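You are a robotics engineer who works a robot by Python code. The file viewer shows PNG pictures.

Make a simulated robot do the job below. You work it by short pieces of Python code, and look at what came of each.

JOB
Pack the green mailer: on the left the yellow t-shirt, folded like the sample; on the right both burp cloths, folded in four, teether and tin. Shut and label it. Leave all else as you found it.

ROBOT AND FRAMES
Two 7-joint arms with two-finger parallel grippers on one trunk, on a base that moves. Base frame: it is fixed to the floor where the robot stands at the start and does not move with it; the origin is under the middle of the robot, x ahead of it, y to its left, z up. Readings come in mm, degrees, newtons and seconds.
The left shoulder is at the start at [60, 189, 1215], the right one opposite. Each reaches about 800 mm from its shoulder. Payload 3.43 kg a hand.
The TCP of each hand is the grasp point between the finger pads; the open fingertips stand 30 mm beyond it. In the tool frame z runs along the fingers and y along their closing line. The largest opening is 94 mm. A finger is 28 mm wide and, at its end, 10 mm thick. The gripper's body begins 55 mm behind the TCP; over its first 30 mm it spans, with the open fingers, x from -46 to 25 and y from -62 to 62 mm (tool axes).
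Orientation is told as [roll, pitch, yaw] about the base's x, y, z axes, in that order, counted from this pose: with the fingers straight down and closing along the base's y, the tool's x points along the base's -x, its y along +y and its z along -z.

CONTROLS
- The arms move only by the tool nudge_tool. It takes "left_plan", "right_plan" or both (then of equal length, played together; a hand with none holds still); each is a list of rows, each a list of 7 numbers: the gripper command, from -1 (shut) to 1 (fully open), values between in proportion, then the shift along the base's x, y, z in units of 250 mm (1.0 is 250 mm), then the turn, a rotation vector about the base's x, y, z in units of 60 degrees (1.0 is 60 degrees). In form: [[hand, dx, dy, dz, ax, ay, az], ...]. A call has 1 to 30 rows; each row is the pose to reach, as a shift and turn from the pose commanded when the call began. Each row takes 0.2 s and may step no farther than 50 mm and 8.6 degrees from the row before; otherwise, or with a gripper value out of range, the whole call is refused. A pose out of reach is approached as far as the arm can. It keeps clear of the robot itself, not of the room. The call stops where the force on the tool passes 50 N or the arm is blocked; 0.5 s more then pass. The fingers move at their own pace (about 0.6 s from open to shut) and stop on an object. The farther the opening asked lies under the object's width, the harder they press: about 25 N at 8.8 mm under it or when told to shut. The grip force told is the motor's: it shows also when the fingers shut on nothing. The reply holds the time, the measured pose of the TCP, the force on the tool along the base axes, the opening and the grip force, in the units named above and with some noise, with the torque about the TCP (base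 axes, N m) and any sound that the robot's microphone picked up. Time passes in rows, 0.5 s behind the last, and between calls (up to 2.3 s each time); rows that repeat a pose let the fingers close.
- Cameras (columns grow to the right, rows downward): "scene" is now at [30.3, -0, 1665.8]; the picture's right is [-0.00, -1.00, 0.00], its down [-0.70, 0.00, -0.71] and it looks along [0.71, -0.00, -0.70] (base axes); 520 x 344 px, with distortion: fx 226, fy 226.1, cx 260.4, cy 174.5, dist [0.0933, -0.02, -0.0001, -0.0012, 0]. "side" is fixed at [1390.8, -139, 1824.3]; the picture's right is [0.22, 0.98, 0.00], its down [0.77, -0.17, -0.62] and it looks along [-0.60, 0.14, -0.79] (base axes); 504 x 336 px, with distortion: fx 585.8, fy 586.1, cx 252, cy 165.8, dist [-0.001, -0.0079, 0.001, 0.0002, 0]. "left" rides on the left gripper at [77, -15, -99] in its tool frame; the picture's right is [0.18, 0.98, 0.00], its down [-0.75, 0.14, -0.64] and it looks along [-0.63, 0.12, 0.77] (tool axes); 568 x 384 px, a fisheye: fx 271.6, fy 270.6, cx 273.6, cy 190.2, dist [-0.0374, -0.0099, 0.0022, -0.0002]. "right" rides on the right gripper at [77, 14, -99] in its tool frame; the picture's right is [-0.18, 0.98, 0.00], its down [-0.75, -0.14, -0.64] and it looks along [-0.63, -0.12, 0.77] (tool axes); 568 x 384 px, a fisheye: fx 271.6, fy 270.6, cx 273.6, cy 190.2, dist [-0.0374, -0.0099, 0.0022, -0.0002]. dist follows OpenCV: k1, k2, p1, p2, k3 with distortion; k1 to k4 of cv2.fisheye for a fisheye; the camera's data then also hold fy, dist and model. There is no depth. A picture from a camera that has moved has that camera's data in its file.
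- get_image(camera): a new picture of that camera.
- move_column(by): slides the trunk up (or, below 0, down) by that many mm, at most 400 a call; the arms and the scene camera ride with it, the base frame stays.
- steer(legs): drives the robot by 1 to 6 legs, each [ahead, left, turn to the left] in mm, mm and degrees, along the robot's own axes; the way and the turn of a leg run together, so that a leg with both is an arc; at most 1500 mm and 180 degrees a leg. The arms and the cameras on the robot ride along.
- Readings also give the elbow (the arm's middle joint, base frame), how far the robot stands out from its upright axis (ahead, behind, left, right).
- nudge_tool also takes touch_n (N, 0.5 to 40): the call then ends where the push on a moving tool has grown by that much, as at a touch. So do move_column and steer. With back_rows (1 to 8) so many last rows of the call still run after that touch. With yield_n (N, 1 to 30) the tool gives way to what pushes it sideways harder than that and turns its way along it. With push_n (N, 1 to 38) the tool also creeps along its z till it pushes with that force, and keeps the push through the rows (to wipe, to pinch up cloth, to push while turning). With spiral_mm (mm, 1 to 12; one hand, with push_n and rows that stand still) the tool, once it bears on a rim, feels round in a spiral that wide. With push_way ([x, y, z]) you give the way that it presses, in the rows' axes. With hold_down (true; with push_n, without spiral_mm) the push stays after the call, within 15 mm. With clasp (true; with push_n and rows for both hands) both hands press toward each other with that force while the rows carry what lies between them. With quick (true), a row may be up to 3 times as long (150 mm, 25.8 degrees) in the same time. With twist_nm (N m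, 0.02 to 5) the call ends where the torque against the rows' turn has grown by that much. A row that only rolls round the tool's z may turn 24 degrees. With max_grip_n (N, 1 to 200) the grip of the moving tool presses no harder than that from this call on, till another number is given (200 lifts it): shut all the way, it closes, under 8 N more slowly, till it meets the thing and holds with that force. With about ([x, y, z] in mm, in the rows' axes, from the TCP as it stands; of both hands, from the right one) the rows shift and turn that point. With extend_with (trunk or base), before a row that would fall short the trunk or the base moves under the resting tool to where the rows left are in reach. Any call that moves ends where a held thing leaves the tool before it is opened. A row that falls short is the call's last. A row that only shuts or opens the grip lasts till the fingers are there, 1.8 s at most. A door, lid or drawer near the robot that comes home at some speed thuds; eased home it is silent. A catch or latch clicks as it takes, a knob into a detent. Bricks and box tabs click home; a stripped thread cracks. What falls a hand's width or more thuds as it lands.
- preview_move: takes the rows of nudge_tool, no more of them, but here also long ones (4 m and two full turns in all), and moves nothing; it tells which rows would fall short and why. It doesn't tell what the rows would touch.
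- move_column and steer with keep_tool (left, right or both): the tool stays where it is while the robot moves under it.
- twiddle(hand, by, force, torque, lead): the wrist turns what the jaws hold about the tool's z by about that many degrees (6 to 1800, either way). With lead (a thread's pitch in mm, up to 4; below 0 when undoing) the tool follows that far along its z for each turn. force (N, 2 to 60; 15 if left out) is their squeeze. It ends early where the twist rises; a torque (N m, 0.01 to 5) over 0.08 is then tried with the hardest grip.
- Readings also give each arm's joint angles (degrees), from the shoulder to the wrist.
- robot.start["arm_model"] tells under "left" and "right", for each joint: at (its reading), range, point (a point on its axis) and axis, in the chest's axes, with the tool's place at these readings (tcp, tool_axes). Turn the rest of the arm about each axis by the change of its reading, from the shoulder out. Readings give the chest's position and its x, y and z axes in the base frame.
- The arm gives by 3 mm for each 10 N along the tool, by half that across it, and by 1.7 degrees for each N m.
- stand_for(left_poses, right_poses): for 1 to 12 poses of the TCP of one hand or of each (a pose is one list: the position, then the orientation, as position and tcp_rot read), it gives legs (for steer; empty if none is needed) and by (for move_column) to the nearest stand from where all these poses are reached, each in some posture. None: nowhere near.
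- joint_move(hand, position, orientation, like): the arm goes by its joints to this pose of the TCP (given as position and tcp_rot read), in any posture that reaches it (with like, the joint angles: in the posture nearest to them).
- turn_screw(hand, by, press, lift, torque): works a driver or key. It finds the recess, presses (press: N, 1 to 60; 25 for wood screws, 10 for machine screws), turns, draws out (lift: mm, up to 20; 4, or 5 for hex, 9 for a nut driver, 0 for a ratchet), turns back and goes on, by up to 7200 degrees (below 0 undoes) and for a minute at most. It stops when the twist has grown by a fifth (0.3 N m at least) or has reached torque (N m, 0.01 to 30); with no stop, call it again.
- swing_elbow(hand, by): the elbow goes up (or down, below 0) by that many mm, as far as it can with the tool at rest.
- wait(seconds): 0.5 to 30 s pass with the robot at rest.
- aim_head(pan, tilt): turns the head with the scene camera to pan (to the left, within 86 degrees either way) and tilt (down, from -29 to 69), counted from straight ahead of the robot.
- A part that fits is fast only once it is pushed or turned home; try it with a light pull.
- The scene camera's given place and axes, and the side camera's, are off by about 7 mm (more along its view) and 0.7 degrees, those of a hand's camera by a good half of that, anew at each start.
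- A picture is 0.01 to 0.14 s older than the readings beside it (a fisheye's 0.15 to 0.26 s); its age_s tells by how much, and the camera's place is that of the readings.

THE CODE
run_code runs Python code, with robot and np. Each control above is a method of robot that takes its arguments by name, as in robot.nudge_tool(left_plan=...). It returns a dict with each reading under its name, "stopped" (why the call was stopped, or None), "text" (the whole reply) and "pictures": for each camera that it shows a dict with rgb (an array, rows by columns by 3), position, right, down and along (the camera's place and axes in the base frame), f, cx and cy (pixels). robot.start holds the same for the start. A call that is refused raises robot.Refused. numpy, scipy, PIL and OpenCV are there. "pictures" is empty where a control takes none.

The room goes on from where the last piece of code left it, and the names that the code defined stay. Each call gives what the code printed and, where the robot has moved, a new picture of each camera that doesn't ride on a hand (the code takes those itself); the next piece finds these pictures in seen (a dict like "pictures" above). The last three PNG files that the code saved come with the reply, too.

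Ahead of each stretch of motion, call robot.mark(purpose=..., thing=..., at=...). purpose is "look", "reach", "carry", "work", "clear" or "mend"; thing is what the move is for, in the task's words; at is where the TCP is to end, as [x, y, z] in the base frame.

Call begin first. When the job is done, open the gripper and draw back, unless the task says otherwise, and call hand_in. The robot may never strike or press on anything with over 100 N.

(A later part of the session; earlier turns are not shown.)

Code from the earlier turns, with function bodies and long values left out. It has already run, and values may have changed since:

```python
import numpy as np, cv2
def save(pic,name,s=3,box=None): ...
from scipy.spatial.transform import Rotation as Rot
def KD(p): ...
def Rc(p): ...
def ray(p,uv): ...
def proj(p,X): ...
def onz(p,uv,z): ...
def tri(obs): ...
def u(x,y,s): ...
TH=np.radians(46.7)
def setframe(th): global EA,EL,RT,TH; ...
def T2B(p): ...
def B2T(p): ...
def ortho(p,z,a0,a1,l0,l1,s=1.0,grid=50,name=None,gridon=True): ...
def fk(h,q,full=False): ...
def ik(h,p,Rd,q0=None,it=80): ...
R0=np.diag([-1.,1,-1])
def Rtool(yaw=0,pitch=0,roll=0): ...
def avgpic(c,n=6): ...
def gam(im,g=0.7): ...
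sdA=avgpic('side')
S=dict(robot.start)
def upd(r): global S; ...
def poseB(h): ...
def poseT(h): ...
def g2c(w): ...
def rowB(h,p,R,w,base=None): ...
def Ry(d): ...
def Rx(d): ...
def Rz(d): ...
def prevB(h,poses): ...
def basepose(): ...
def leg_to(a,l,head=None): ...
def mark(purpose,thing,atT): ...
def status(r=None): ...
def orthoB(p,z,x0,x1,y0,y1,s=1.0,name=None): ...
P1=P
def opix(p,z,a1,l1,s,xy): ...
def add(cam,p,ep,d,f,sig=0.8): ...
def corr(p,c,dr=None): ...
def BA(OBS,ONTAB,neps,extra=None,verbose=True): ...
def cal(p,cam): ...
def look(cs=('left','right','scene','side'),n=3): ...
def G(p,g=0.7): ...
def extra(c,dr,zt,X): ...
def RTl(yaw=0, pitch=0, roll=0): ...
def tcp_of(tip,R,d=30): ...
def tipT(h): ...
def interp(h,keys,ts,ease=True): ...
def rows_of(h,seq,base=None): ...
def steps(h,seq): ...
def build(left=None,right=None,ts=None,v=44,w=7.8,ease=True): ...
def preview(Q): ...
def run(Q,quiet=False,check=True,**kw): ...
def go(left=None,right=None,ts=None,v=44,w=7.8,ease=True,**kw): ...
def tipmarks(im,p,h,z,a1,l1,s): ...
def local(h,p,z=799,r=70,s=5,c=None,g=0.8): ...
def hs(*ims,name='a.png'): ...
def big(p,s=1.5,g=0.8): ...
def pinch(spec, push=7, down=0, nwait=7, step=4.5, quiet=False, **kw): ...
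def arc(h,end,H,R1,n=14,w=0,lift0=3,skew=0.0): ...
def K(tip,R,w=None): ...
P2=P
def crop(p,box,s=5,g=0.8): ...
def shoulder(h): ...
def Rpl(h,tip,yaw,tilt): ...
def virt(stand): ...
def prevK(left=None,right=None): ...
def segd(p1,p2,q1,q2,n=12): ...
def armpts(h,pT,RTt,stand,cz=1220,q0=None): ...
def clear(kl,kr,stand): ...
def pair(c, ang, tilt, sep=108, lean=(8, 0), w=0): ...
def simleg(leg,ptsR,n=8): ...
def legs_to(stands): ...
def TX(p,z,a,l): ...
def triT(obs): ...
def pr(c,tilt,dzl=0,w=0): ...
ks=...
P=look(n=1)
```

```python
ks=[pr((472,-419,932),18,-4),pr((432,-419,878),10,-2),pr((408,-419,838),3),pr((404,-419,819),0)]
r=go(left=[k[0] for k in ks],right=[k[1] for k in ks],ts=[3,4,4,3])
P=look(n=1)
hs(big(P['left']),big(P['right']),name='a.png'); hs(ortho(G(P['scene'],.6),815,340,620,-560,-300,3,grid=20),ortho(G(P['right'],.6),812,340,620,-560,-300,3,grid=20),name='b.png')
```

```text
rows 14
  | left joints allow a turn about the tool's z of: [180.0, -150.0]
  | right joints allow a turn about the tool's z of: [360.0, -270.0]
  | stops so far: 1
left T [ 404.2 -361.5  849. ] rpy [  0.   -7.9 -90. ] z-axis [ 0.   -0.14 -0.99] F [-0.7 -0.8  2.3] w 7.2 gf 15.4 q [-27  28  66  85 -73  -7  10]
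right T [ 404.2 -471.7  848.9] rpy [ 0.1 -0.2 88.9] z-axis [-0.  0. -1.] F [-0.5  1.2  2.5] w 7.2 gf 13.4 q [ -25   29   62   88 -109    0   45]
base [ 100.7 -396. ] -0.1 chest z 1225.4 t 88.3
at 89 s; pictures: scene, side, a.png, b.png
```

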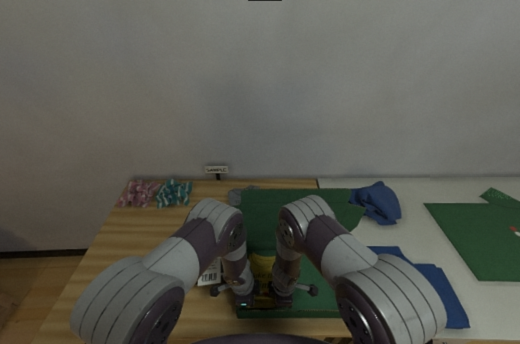

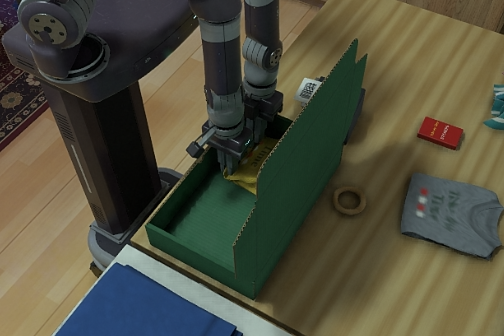

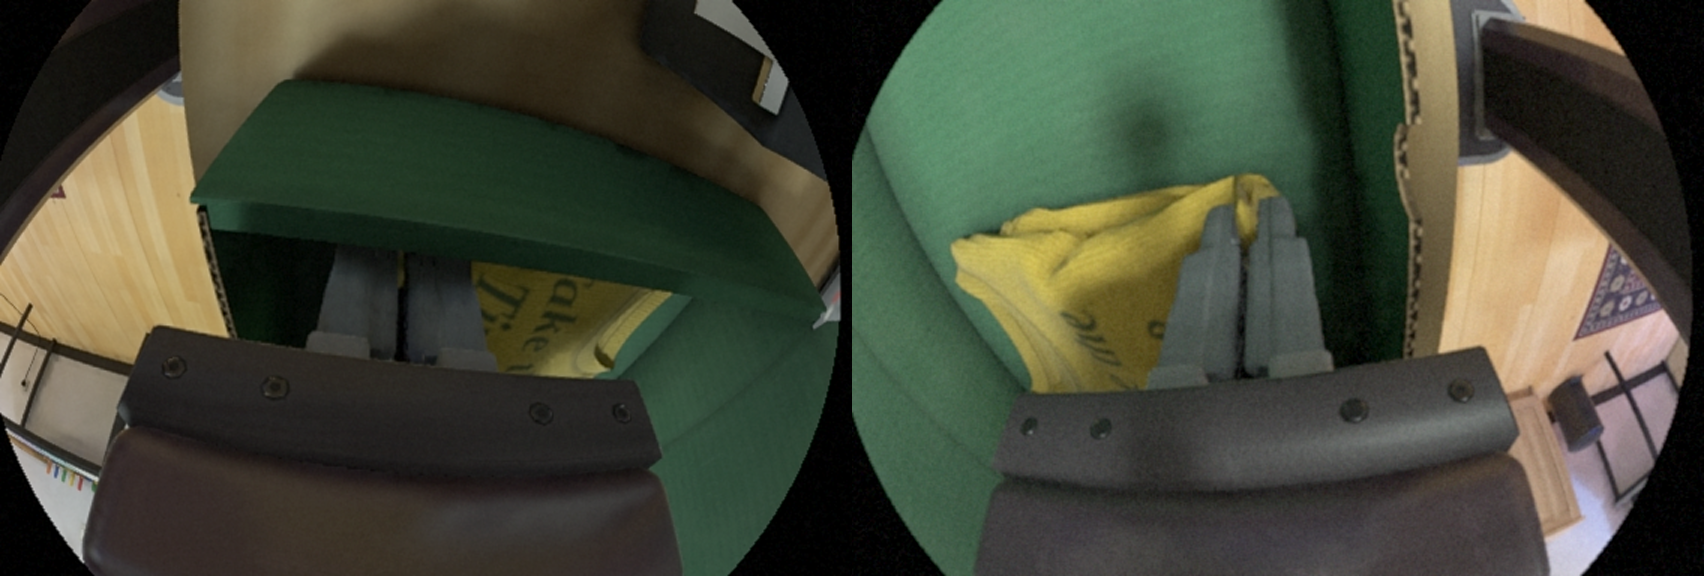

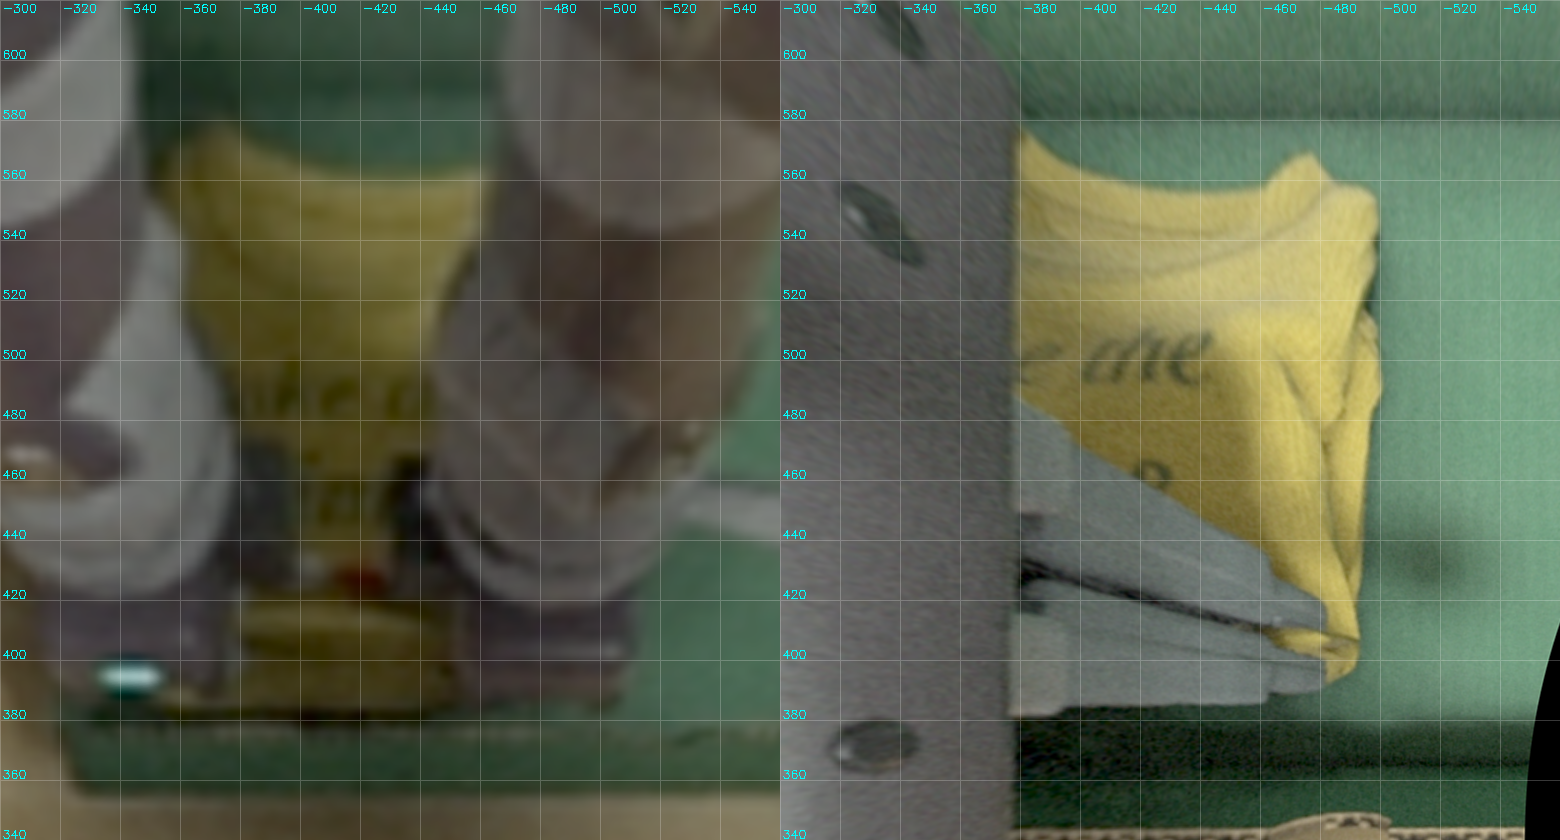

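```python
mark('clear','yellow t-shirt',(410,-270,990))
k1=pr((404,-419,823),0,w=24); k2=pr((404,-419,885),0,w=26)
r=go(left=[k1[0],k2[0],K((415,-270,960),RTl(-70),45)],right=[k1[1],k2[1],K((400,-545,960),RTl(70),45)],ts=[3,4,4])
P=look(n=2)
hs(big(P['left']),big(P['right']),name='a.png'); hs(ortho(G(P['scene'],.6),815,340,620,-560,-300,3,grid=20),ortho(G(P['right'],.6),812,340,620,-560,-300,3,grid=20),name='b.png')
hs(crop(P['side'],(190,70,330,230),6),name='c.png')
```

```text
rows 11
  | left joints allow a turn about the tool's z of: [280.0, 0.0]
  | right joints allow a turn about the tool's z of: [360.0, -270.0]
  | stops so far: 1
left T [ 415.1 -271.   988.8] rpy [ -0.3  -0.7 -70.5] z-axis [-0.   -0.01 -1.  ] F [ 0.1 -0.1  0. ] w 45.2 gf 0.0 q [-13  42  -8 146 -88  -1  31]
right T [ 400.6 -545.8  989.7] rpy [ 0.   0.4 69.9] z-axis [-0.   -0.01 -1.  ] F [-0.2 -0.2  0. ] w 45.2 gf 0.1 q [ -10   29   14  137 -103    0   43]
base [ 100.7 -396. ] -0.1 chest z 1234.8 t 92.4
at 92 s; pictures: scene, side, a.png, b.png, c.png
```

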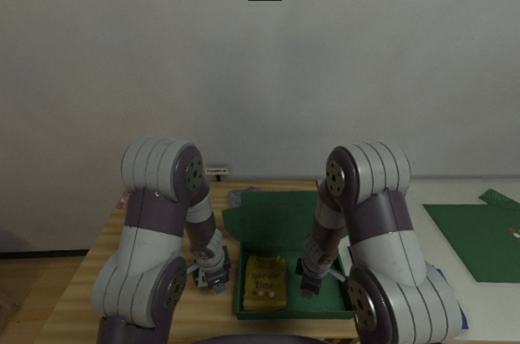

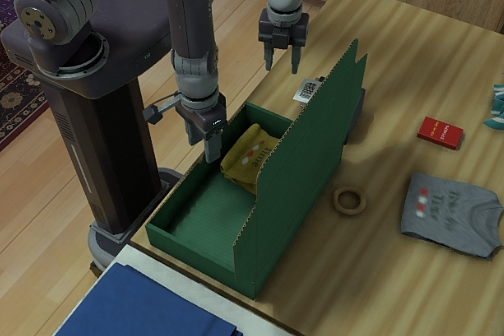

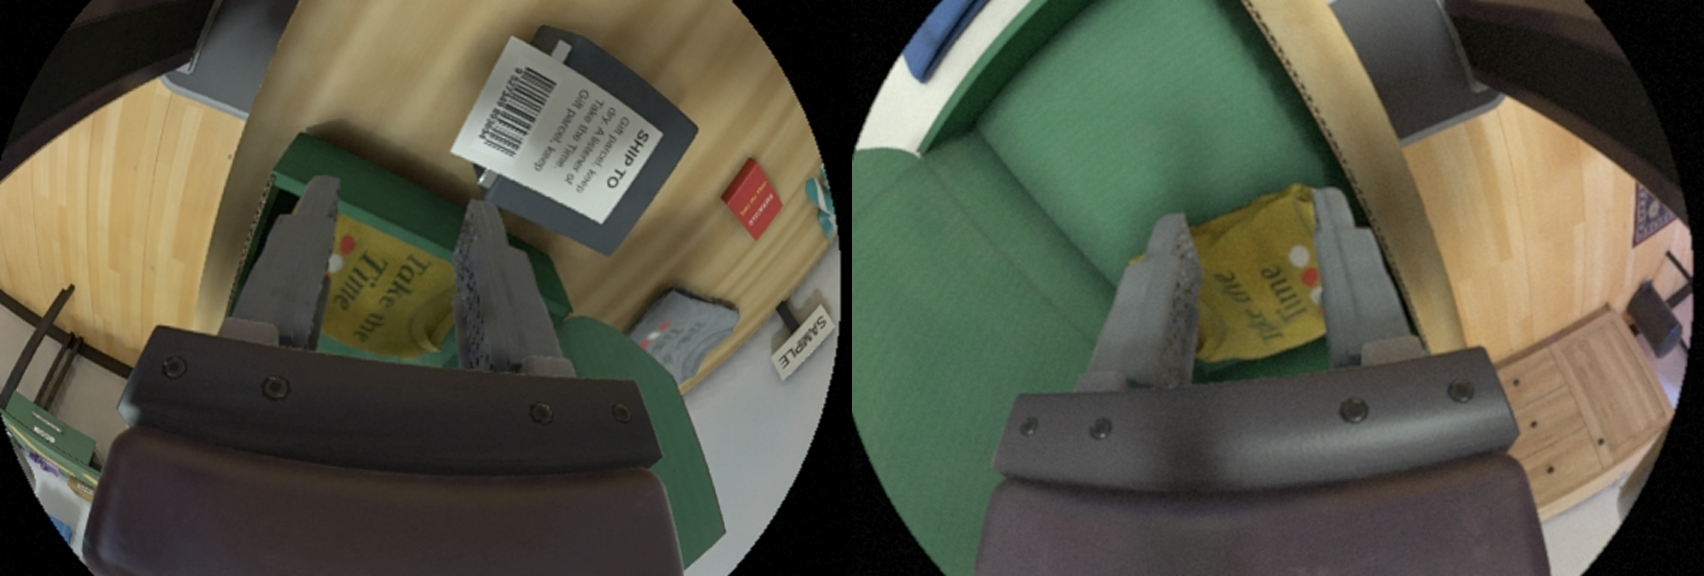

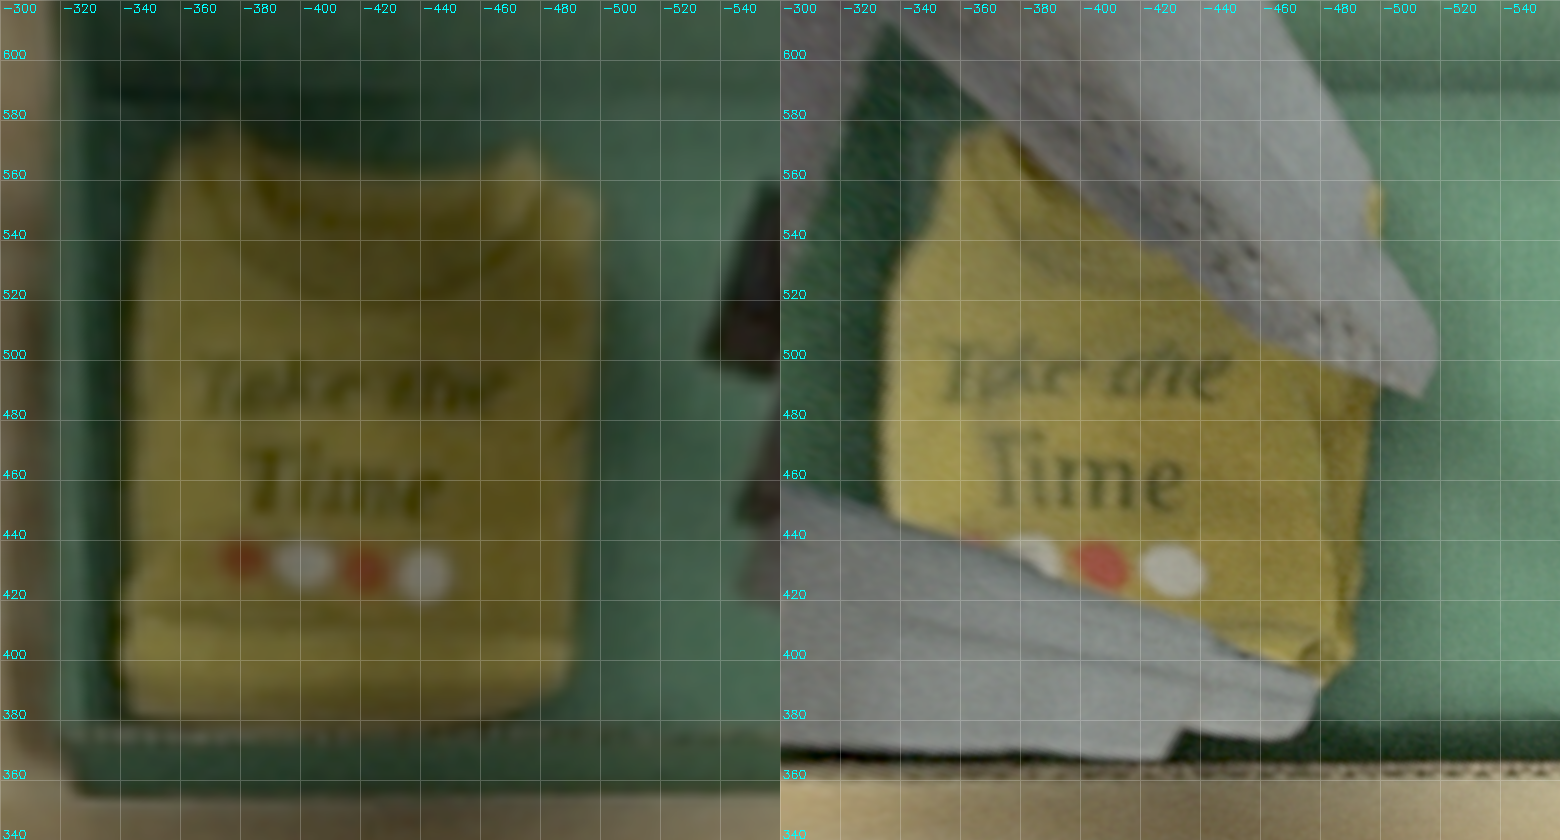

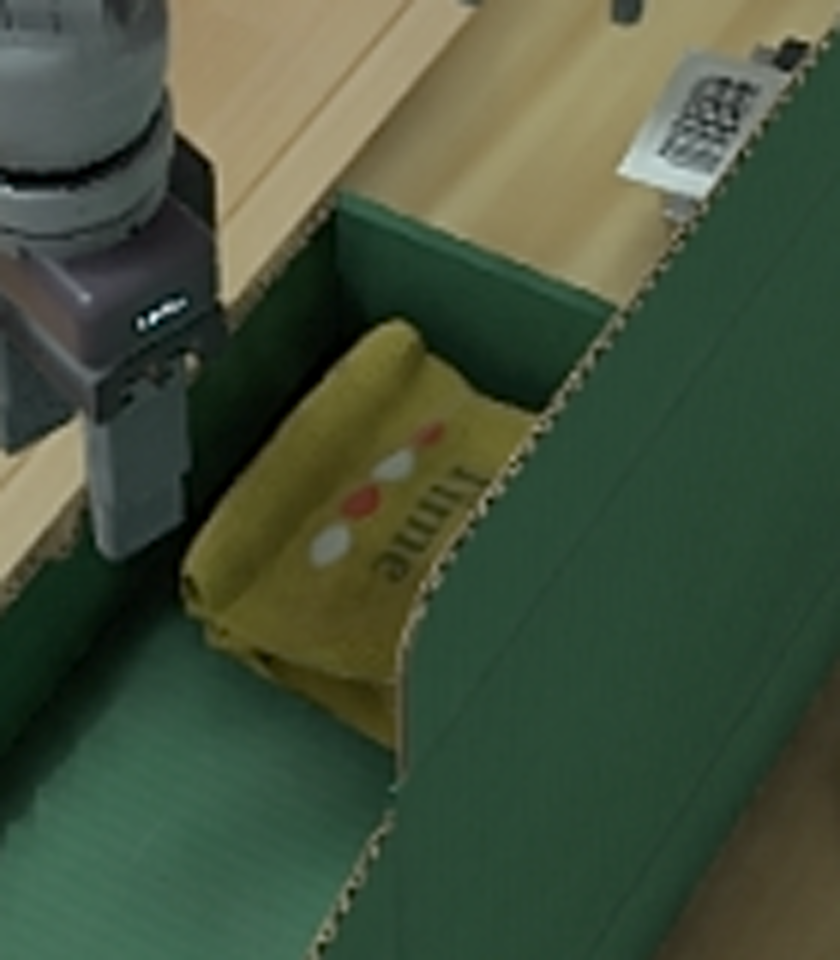

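```python
P4=P
def sc6(x,y): return np.array(u(x,y,6))+[190,70]
for n,s_,c_,r_ in [('dot4',(328,547),(428,-441),(430,-431)),('dot3',(360,502),(429,-421),(431,-406)),('roll R',(190,578),(398,-487),(402,-479))]:
    print(n,triT([(P['side'],sc6(*s_)),(P['scene'],TX(P['scene'],815,*c_)),(P['right'],TX(P['right'],812,*r_))]))
print('roll L',triT([(P['side'],sc6(402,322)),(P['scene'],TX(P['scene'],815,400,-341))]))
# sample dots: first look (side) and scene
sd1=cal(sdA,'side'); s1=cal(P1['scene'],'scene')
for (x,y),(a,l) in [((312,293),(783,-313)),((280,476),(797,-370))]:
    print('sample dot',triT([(sd1,np.array(u(x,y,8))+[385,155]),(s1,TX(s1,815,a,l))]))
hs(crop(P['left'],(400,170,520,280),6),crop(P['right'],(190,100,340,260),5),name='a.png')
```

```text
dot4 (array([ 425.7, -440.6,  824.5]), array([1. , 0.8, 1.4]))
dot3 (array([ 425.8, -420. ,  828.5]), array([0.8, 1.4, 1.4]))
roll R (array([ 395.5, -486.2,  831.9]), array([2.3, 2.7, 4.1]))
roll L (array([ 395.7, -341.2,  832.1]), array([1.3, 1.3]))
sample dot (array([ 786.3, -313.4,  813. ]), array([1.6, 1.6]))
sample dot (array([ 800.3, -371. ,  812.4]), array([1.1, 1.1]))
at 92 s; pictures: a.png
```

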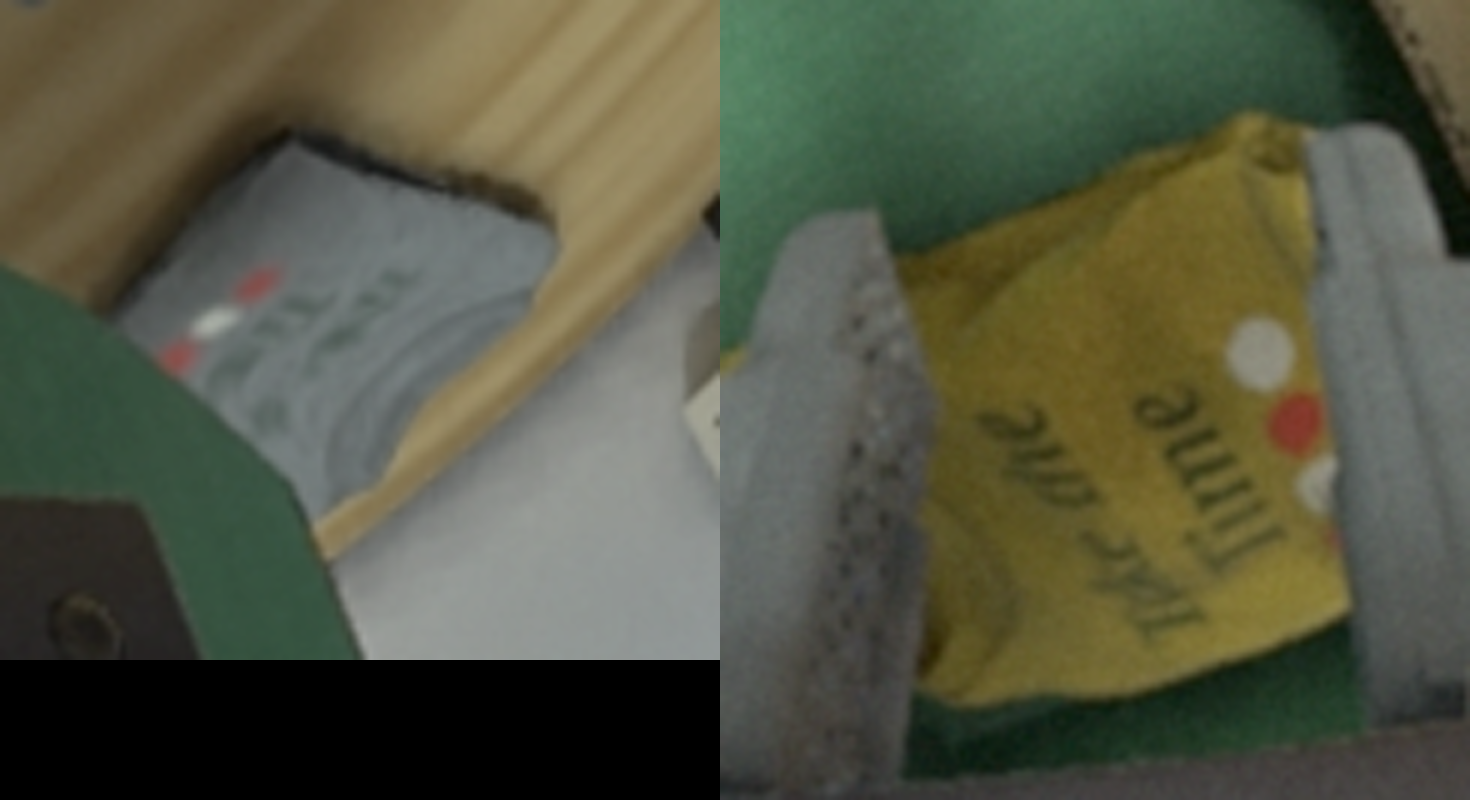

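```python
mark('reach','burp cloths',(450,-490,990))
Q=build(left=[K((460,-260,960),RTl(-10),40)],right=[K((450,-480,960),RTl(10),40)],ts=[6])
r=run(Q)
if r is not None:
    def legs_to(stands,pts=[(0,0)]):
        keep=S['robot x, y, heading']; legs=[]; tr=[]
        for a,l,hd in stands:
            lg=leg_to(a,l,np.degrees(TH)+hd); legs.append(lg); tr.append(simleg(lg,pts,5))
            S['robot x, y, heading']=list(T2B([a,l,0])[:2])+[np.degrees(TH)+hd]
        S['robot x, y, heading']=keep; return legs,np.concatenate(tr)
    legs,o=legs_to([(125,-55,0),(290,-45,10)],[(0,0),(400,-150),(400,200)]); print(o.reshape(len(o),-1))
    if all(not(q[0]>560 and q[1]<-250) for row in o for q in row):
        mark('reach','burp cloths',(620,150,990))
        r=upd(robot.steer(legs=legs)); status(r)
        P=look()
        hs(big(P['left']),big(P['right']),name='a.png'); hs(ortho(G(P['scene'],.7),815,760,1040,-100,330,3,grid=20),name='b.png')
```

```text
NOT RUN: left hand would fall short: row 2, 5, 6, 7, 8, 9, 10, 11, 12 (row 2: joint 4 at its end (1 is at the shoulder); short by 3.0 mm and 3.0 degrees; another posture of the arm reaches the last pose; with extend_with the robot looks for a place from which the rows are in reach)
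right hand would fall short: row 5 (row 5: joint 4 at its end (1 is at the shoulder); short by 10.0 mm and 7.0 degrees; another posture of the arm reaches the last pose; with extend_with the robot looks for a place from which the rows are in reach)
at 92 s; pictures: scene, side
```

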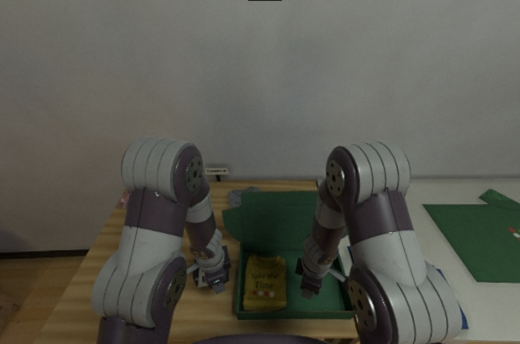

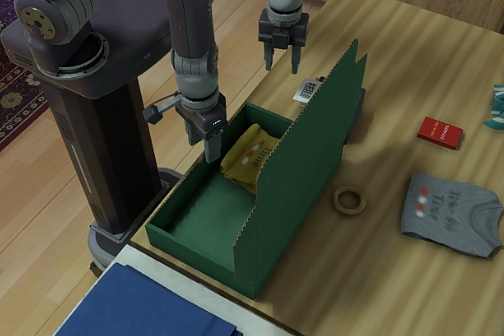

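```python
def stand():
    p,hd=basepose(); c=B2T([p[0],p[1],0]); return (c[0],c[1],hd-np.degrees(TH))
def chest2T(p):
    s=stand(); return Rz(s[2])@np.array(p)+[s[0],s[1],S['chest position'][2]]
def jplan(h,k,seed):
    (q,e),_=armpts(h,k[0],k[1],stand(),S['chest position'][2],seed)
    q0=np.array(S[h+'_joint angles']); tr=[]
    for f in np.linspace(0,1,7):
        t,R=fk(h,q0+(q-q0)*f); tr.append(chest2T(t+R[:,2]*30))
    return q,e,np.round(tr)
def jmove(h,k,q):
    e=Rot.from_matrix(RT@k[1]@R0.T).as_euler('xyz',degrees=True)
    r=upd(robot.joint_move(hand=h,position=[float(v) for v in T2B(k[0])],orientation=[float(v) for v in e],like=[float(v) for v in q])); return r
kl=K((470,-255,960),RTl(-10),45); kr=K((460,-480,960),RTl(10),45)
ql,el,tl=jplan('left',kl,[-10,25,25,110,0,12,0]); qr,er,tr=jplan('right',kr,[-15,25,25,110,0,12,0])
print(ql.round(),el,tl,qr.round(),er,tr)
```

```text
[ -9.  25.  27. 114.   0.  14.  -1.] 0.07567443748345505 [[ 413. -268.  960.]
 [ 434. -259.  961.]
 [ 448. -251.  961.]
 [ 457. -245.  962.]
 [ 463. -243.  961.]
 [ 466. -246.  961.]
 [ 470. -255.  960.]] [-19.  26.  27. 113.  -0.  15.   9.] 0.36704468748246893 [[ 399. -543.  961.]
 [ 421. -542.  960.]
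 [ 438. -540.  960.]
 [ 449. -534.  960.]
 [ 455. -523.  960.]
 [ 458. -505.  960.]
 [ 460. -480.  960.]]
at 92 s; pictures: none, as the robot has not moved
```

```python
mark('reach','burp cloths',kl[0]); r=jmove('left',kl,ql)
mark('reach','burp cloths',kr[0]); r=jmove('right',kr,qr); status(r)
def legs_to(stands,pts=[(0,0)]):
    keep=S['robot x, y, heading']; legs=[]; tr=[]
    for a,l,hd in stands:
        lg=leg_to(a,l,np.degrees(TH)+hd); legs.append(lg); tr.append(simleg(lg,pts,5))
        S['robot x, y, heading']=list(T2B([a,l,0])[:2])+[np.degrees(TH)+hd]
    S['robot x, y, heading']=keep; return legs,np.concatenate(tr)
legs,o=legs_to([(125,-55,0),(290,-45,10)],[(0,0),(415,-150),(415,200)]); print(o.reshape(len(o),-1))
if all(not(q[0]>560 and q[1]<-250) for row in o for q in row):
    mark('reach','burp cloths',(630,160,990))
    r=upd(robot.steer(legs=legs)); status(r)
    P=look()
    hs(big(P['left']),big(P['right']),name='a.png'); hs(ortho(G(P['scene'],.7),815,760,1040,-100,330,3,grid=20),name='b.png')
```

```text
| stops so far: 1
left T [ 470.2 -254.5  990.6] rpy [  0.1  -0.1 -10.1] z-axis [ 0.  0. -1.] F [-0.1  0.  -0.2] w 45.2 gf 0.0 q [ -8  44 -11 136   0  10  -1]
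right T [ 459.9 -479.6  990.3] rpy [ 0.  -0.1 10.1] z-axis [ 0.  0. -1.] F [-0.4  0.   0. ] w 45.2 gf 0.0 q [-20  26  24 115   0  15  10]
base [ 100.7 -396. ] -0.1 chest z 1228.4 t 96.6
[[ 101. -396.  515. -547.  516. -197.]
 [ 107. -311.  522. -461.  522. -111.]
 [ 113. -226.  528. -376.  528.  -26.]
 [ 119. -140.  534. -290.  534.   60.]
 [ 125.  -55.  540. -205.  540.  145.]
 [ 125.  -55.  540. -205.  540.  145.]
 [ 166.  -55.  588. -187.  572.  163.]
 [ 208.  -54.  634. -167.  604.  182.]
 [ 249.  -50.  680. -145.  634.  202.]
 [ 290.  -45.  725. -121.  664.  224.]]
  | stops so far: 1
left T [622.9 166.6 989.3] rpy [0.  0.1 0.2] z-axis [-0. -0. -1.] F [-0.2  0.1 -0.2] w 45.2 gf 0.1 q [ -8  45 -11 136   0  10  -1]
right T [653.7 -57.3 989.5] rpy [ 0.1  0.  20.4] z-axis [-0.  0. -1.] F [-0.1  0.3  0.1] w 45.2 gf 0.1 q [-20  26  24 115   0  15   9]
base [283.  -40.7] 10.1 chest z 1228.3 t 100.4
at 100 s; pictures: scene, side, a.png, b.png
```

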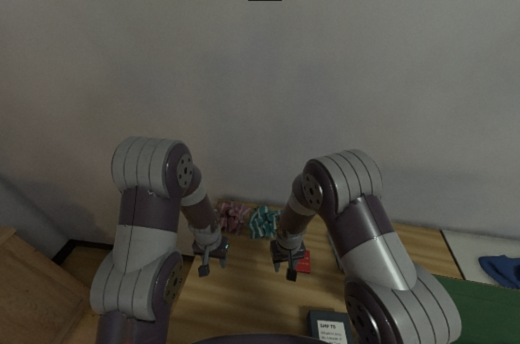

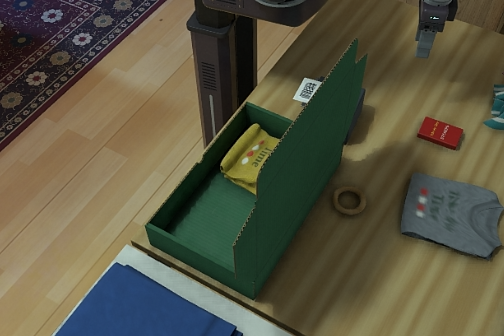

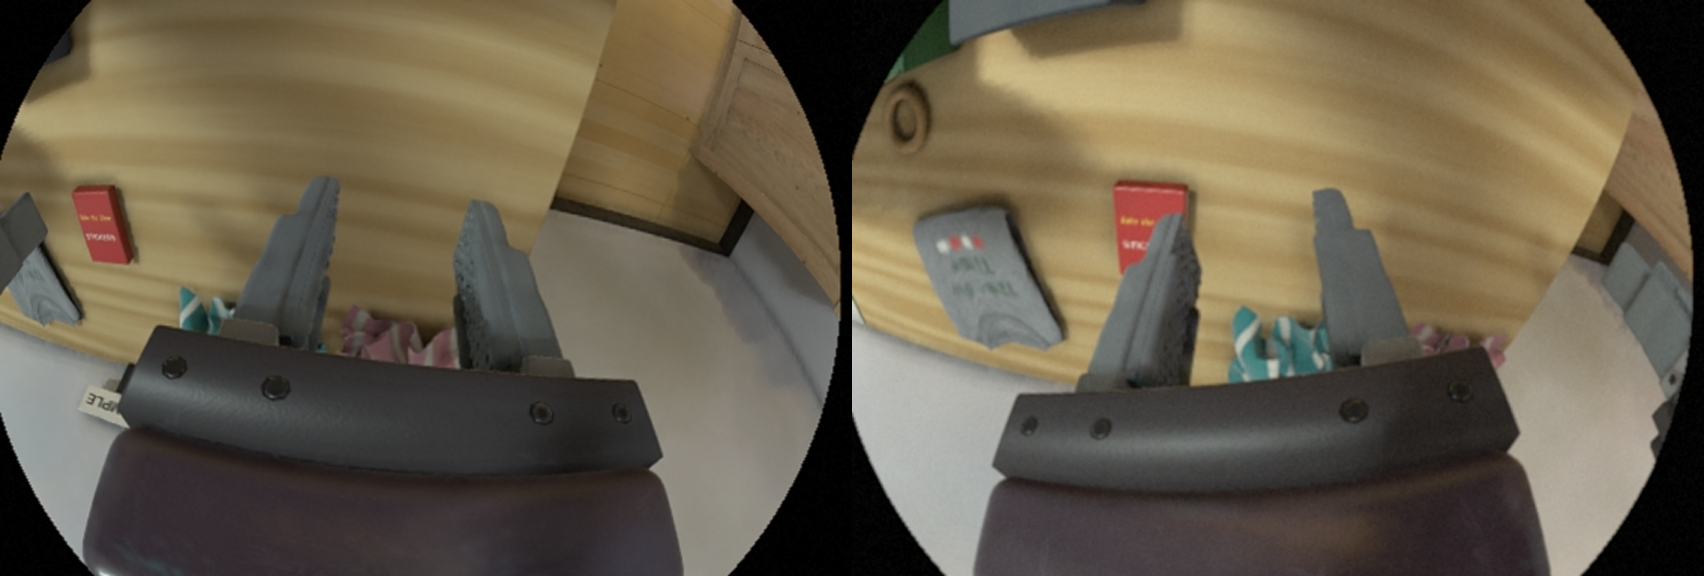

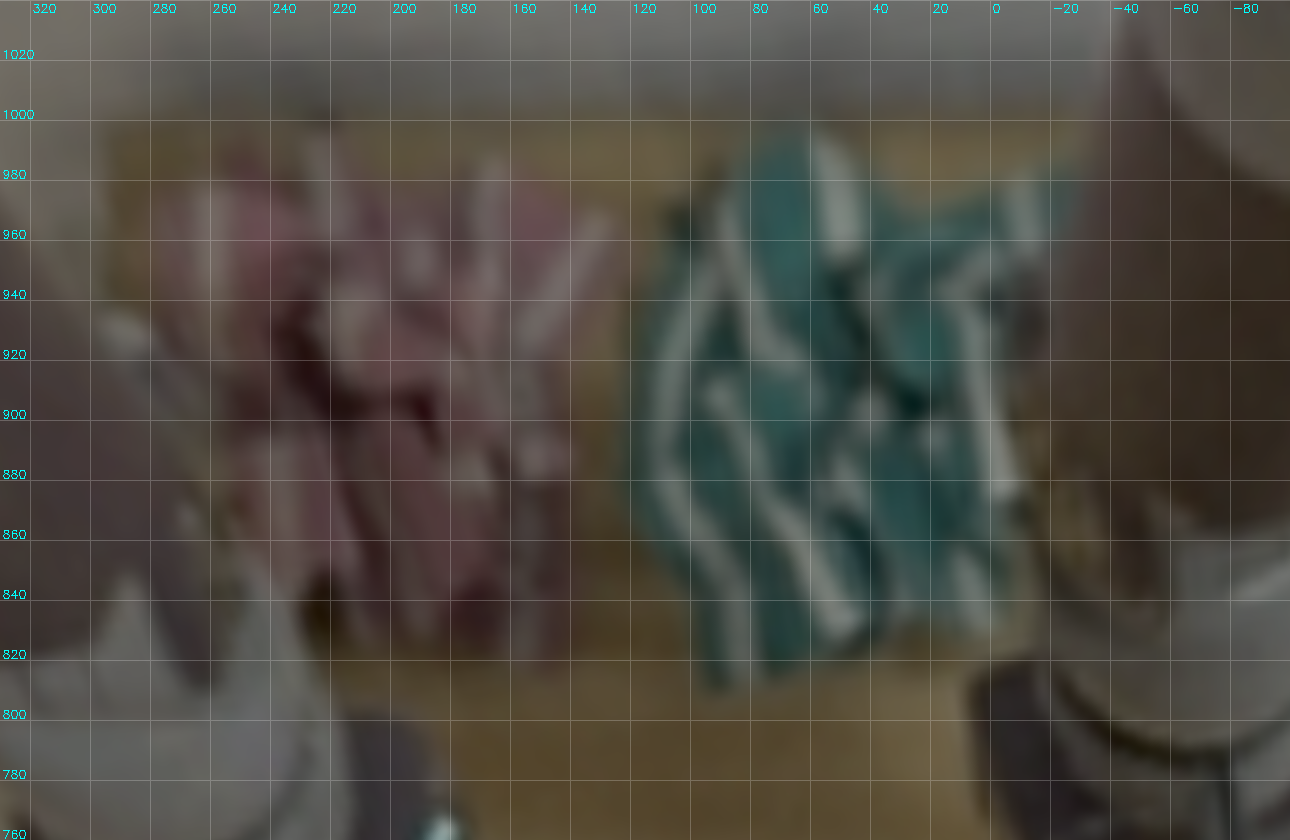

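```python
mark('reach','teal burp cloth',(828,90,900))
kl=K((826,92,875),RTl(-90),28); kr=K((842,-36,875),RTl(90),28)
Q=build(left=[kl],right=[kr],ts=[8])
print([clear(a,b,stand())[2] for a,b in list(zip(Q['left'],Q['right']))[::3]])
r=run(Q)
P=look(('left','right','side'))
hs(big(P['left']),big(P['right']),name='a.png'); hs(local('left',P['left'],801,90,4),local('right',P['right'],801,90,4),name='b.png')
```

```text
[225, 214, 193, 169, 147, 132]
rows 18
  | left joints allow a turn about the tool's z of: [90.0, -250.0]
  | right joints allow a turn about the tool's z of: [240.0, -100.0]
  | stops so far: 1
left T [825.1  90.8 904.9] rpy [  0.    0.  -89.9] z-axis [ 0.  0. -1.] F [-0.2  0.2 -0.1] w 27.2 gf 0.1 q [-17  80 -17  75   0  41 -83]
right T [841.2 -37.  905.4] rpy [ 0.2 -0.2 90.1] z-axis [-0.  0. -1.] F [-0.1  0.   0.3] w 27.2 gf 0.0 q [-11  64  10  68   0  37 -69]
base [283.  -40.7] 10.2 chest z 1228.4 t 104.5
at 105 s; pictures: scene, side, a.png, b.png
```

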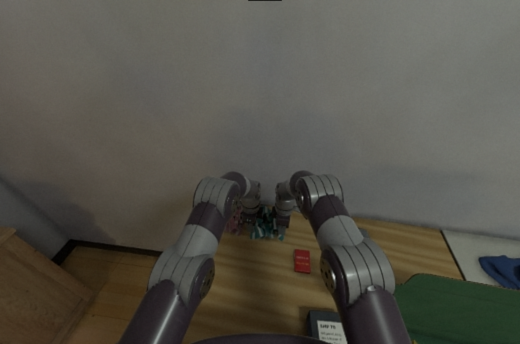

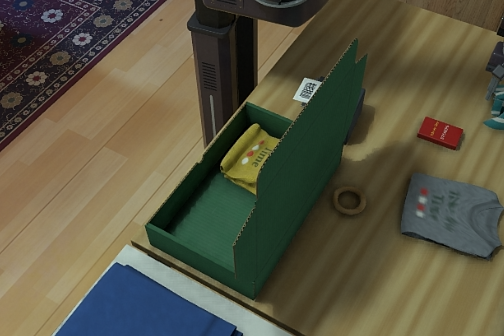

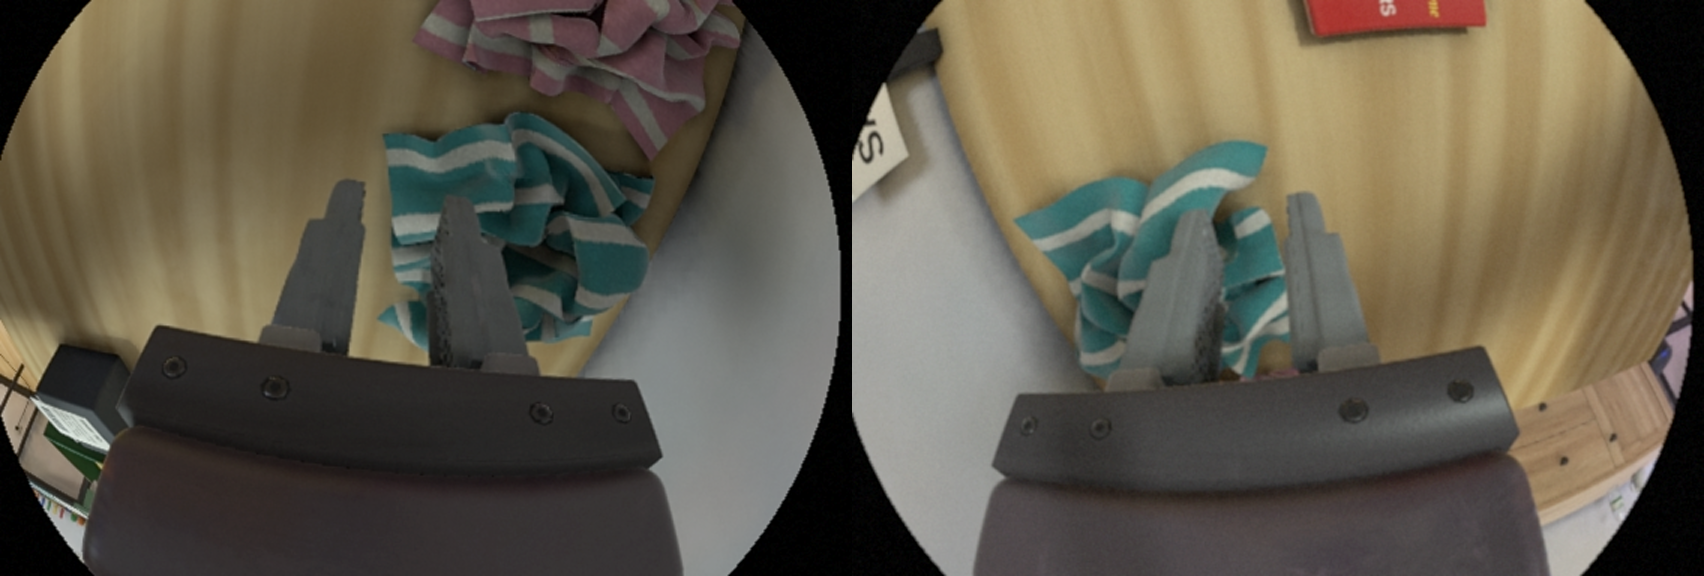

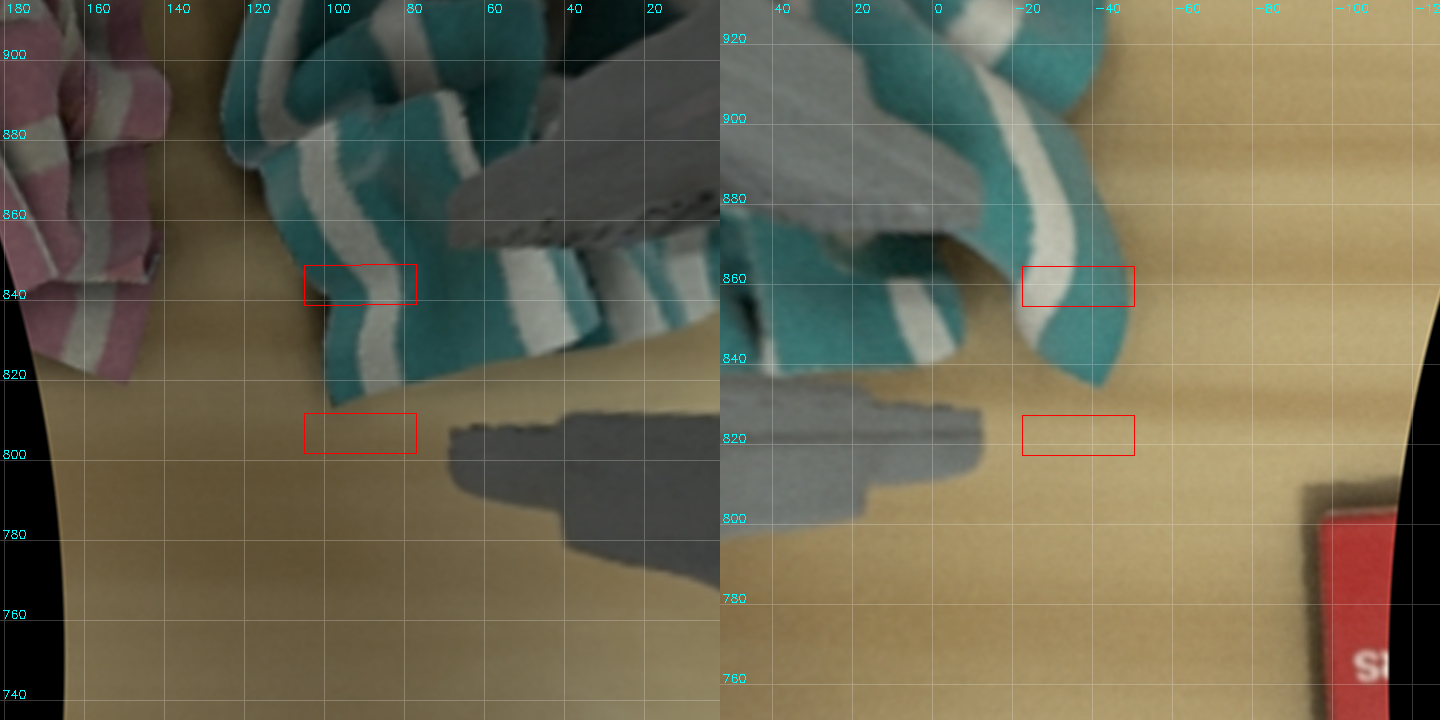

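```python
P5=P
def grid_crop(p,box,s=6,g=.75,st=10):
    im=np.ascontiguousarray(crop(p,box,s,g))
    for x in range((box[0]//st+1)*st,box[2],st):
        X=int((x-box[0]+.5)*s); cv2.line(im,(X,0),(X,6),(255,255,0),1)
        if x%(2*st)==0: cv2.putText(im,str(x),(X-12,18),0,0.4,(255,255,0),1)
    for y in range((box[1]//st+1)*st,box[3],st):
        Y=int((y-box[1]+.5)*s); cv2.line(im,(0,Y),(6,Y),(255,255,0),1); cv2.putText(im,str(y),(8,Y+4),0,0.4,(255,255,0),1)
    return im
print('NR',triT([(P['left'],u(378,320,1.5)),(P['right'],u(1266-852,145,1.5))]))
print('NL',triT([(P['left'],u(384,134,1.5)),(P2['left'],TX(P2['left'],802,814,100))]))
print('FR',triT([(P['left'],u(591,335,1.5)),(P['right'],u(1014-852,219,1.5))]))
hs(grid_crop(P['left'],(240,60,450,250),4),grid_crop(P['right'],(100,80,310,270),4),name='a.png')
```

```text
NR (array([832.3, -41.3, 795.6]), array([2.4, 2.4]))
NL (array([814.4,  98.7, 801.5]), array([0.7, 0.7]))
FR (array([1004.5,  -32.6,  794.6]), array([1.6, 1.6]))
at 105 s; pictures: a.png
```

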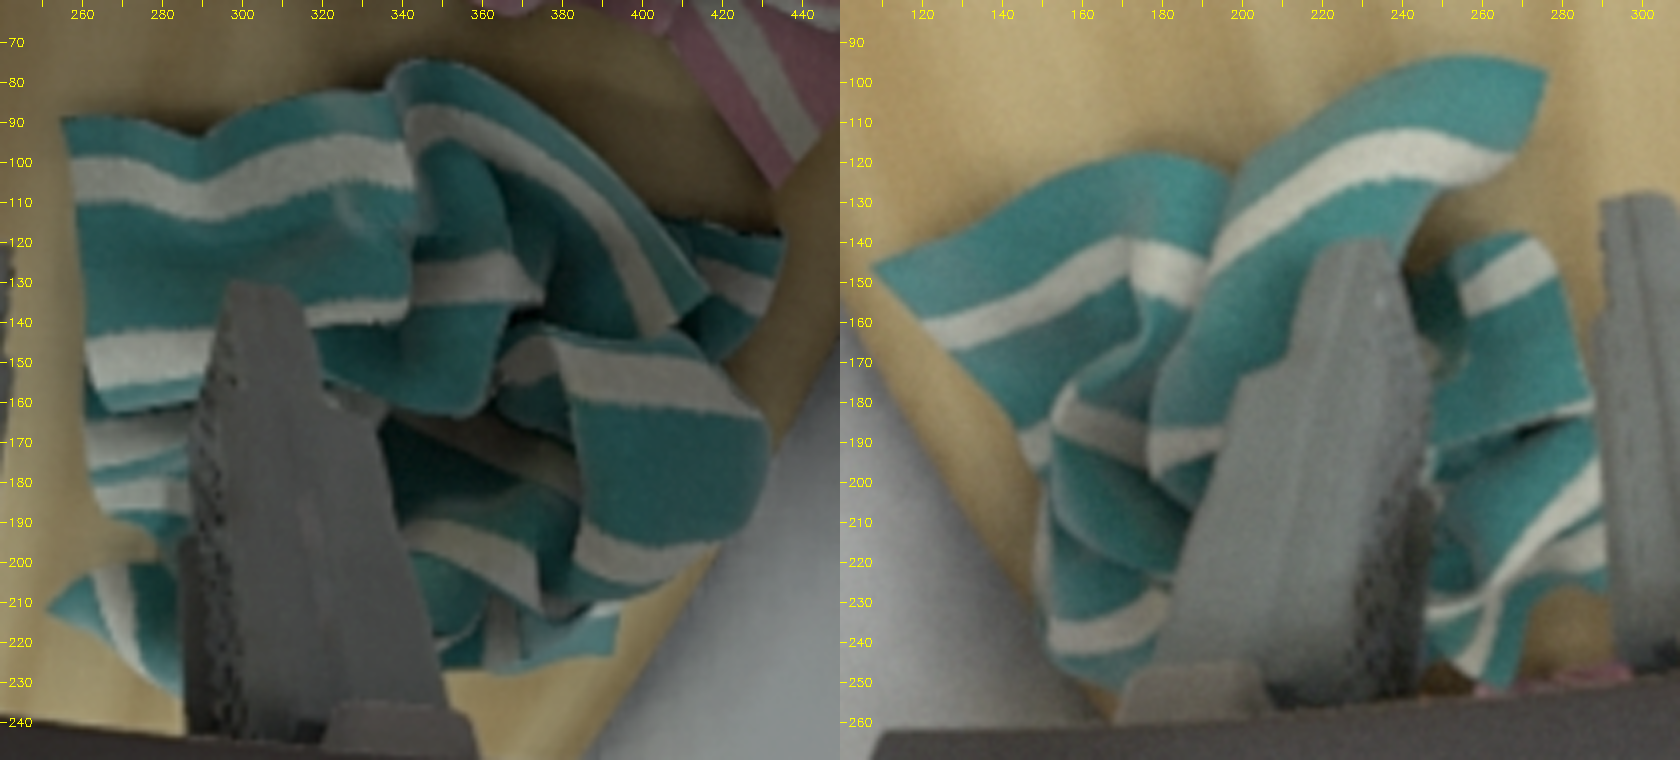

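```python
r=go(left=[K((832,87,815),RTl(-90),27)],right=[K((850,-35,815),RTl(90),27)],ts=[5],quiet=True)
P=look(('left','right'),1); hs(local('left',P['left'],801,60,6),local('right',P['right'],801,60,6),name='b.png')
status(r)
```

```text
| left joints allow a turn about the tool's z of: [90.0, -250.0]
  | right joints allow a turn about the tool's z of: [240.0, -100.0]
  | stops so far: 1
left T [832.   87.4 845.5] rpy [ -0.1   0.  -89.9] z-axis [-0. -0. -1.] F [-0.1  0.   0.1] w 27.2 gf 0.0 q [-18  91 -15  64   0  41 -82]
right T [849.7 -34.6 844.7] rpy [-0.1  0.3 90. ] z-axis [ 0.   -0.01 -1.  ] F [-0.1 -0.1  0.3] w 27.2 gf 0.0 q [-11  76   9  58  -1  37 -68]
base [283.  -40.7] 10.2 chest z 1228.4 t 105.9
at 106 s; pictures: scene, side, b.png
```

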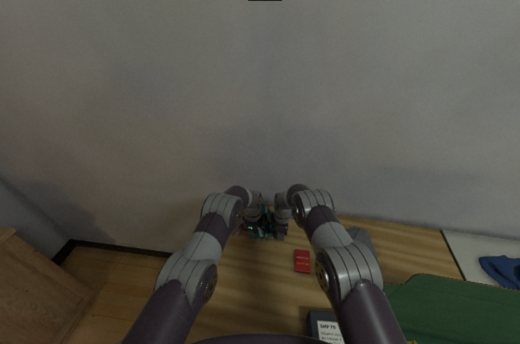

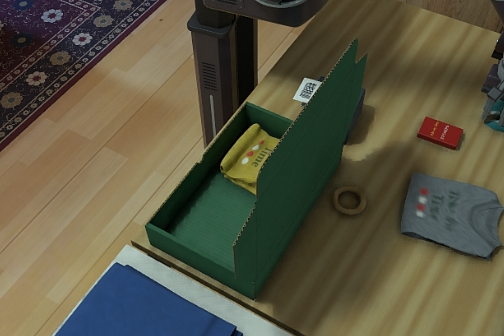

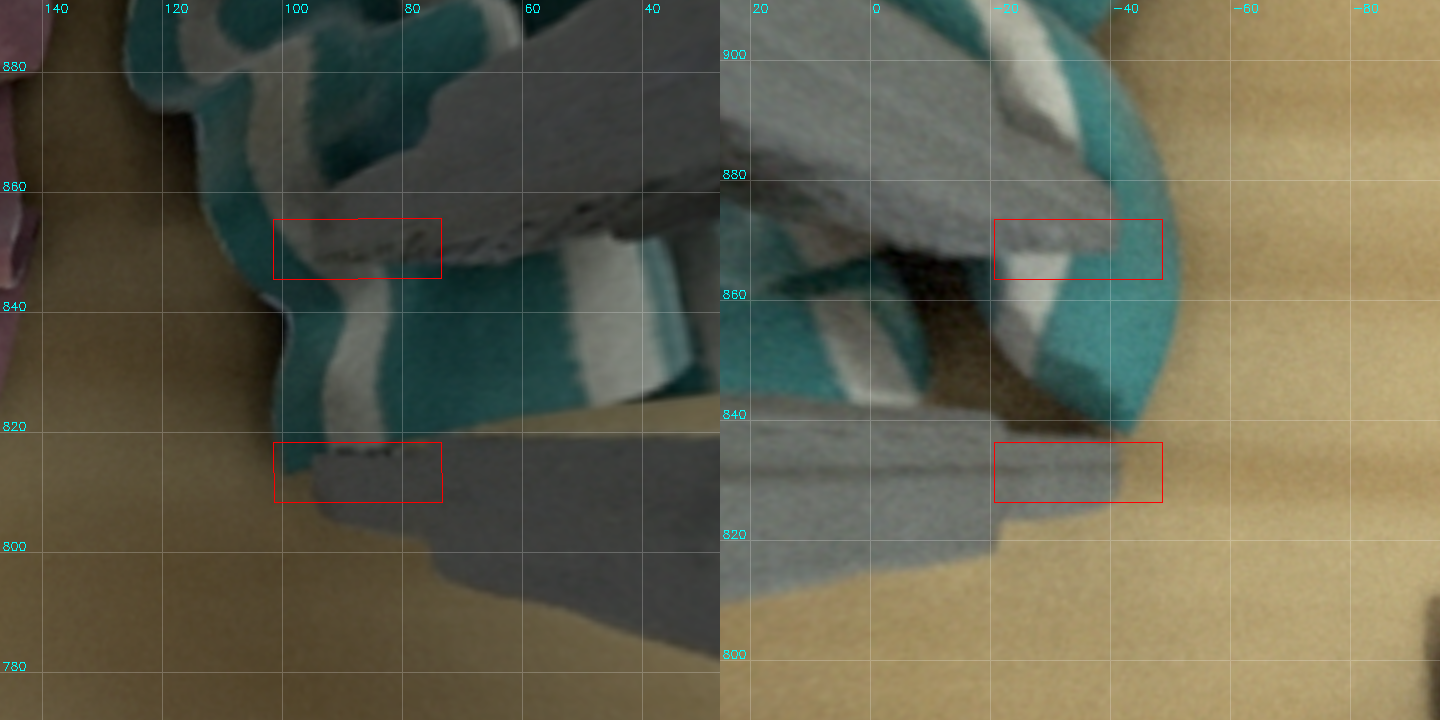

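```python
r=pinch({'left':((2,0,-9),None),'right':((6,-1,-9),None)},nwait=5)
P=look(('left','right'),1)
hs(big(P['left']),big(P['right']),name='a.png')
print(tipT('left'),tipT('right'))
```

```text
rows 13
  | left joints allow a turn about the tool's z of: [90.0, -250.0]
  | right joints allow a turn about the tool's z of: [240.0, -100.0]
  | stops so far: 1
left T [834.2  87.2 828.4] rpy [  0.3   0.  -89.9] z-axis [ 0.01  0.   -1.  ] F [ 0.2 -0.6  6.7] w 0.0 gf 1.7 q [-17  94 -15  59   0  42 -82]
right T [856.4 -35.  831.1] rpy [-0.3  0.1 89.7] z-axis [ 0.01 -0.   -1.  ] F [-0.2 -0.3  6.4] w 2.5 gf 17.3 q [-11  80   8  54   0  38 -69]
base [283.1 -40.7] 10.1 chest z 1228.1 t 114.5
[834.38452689  87.1545319  798.40041123] [856.58050295 -35.02138786 801.10045692]
at 115 s; pictures: scene, side, a.png
```

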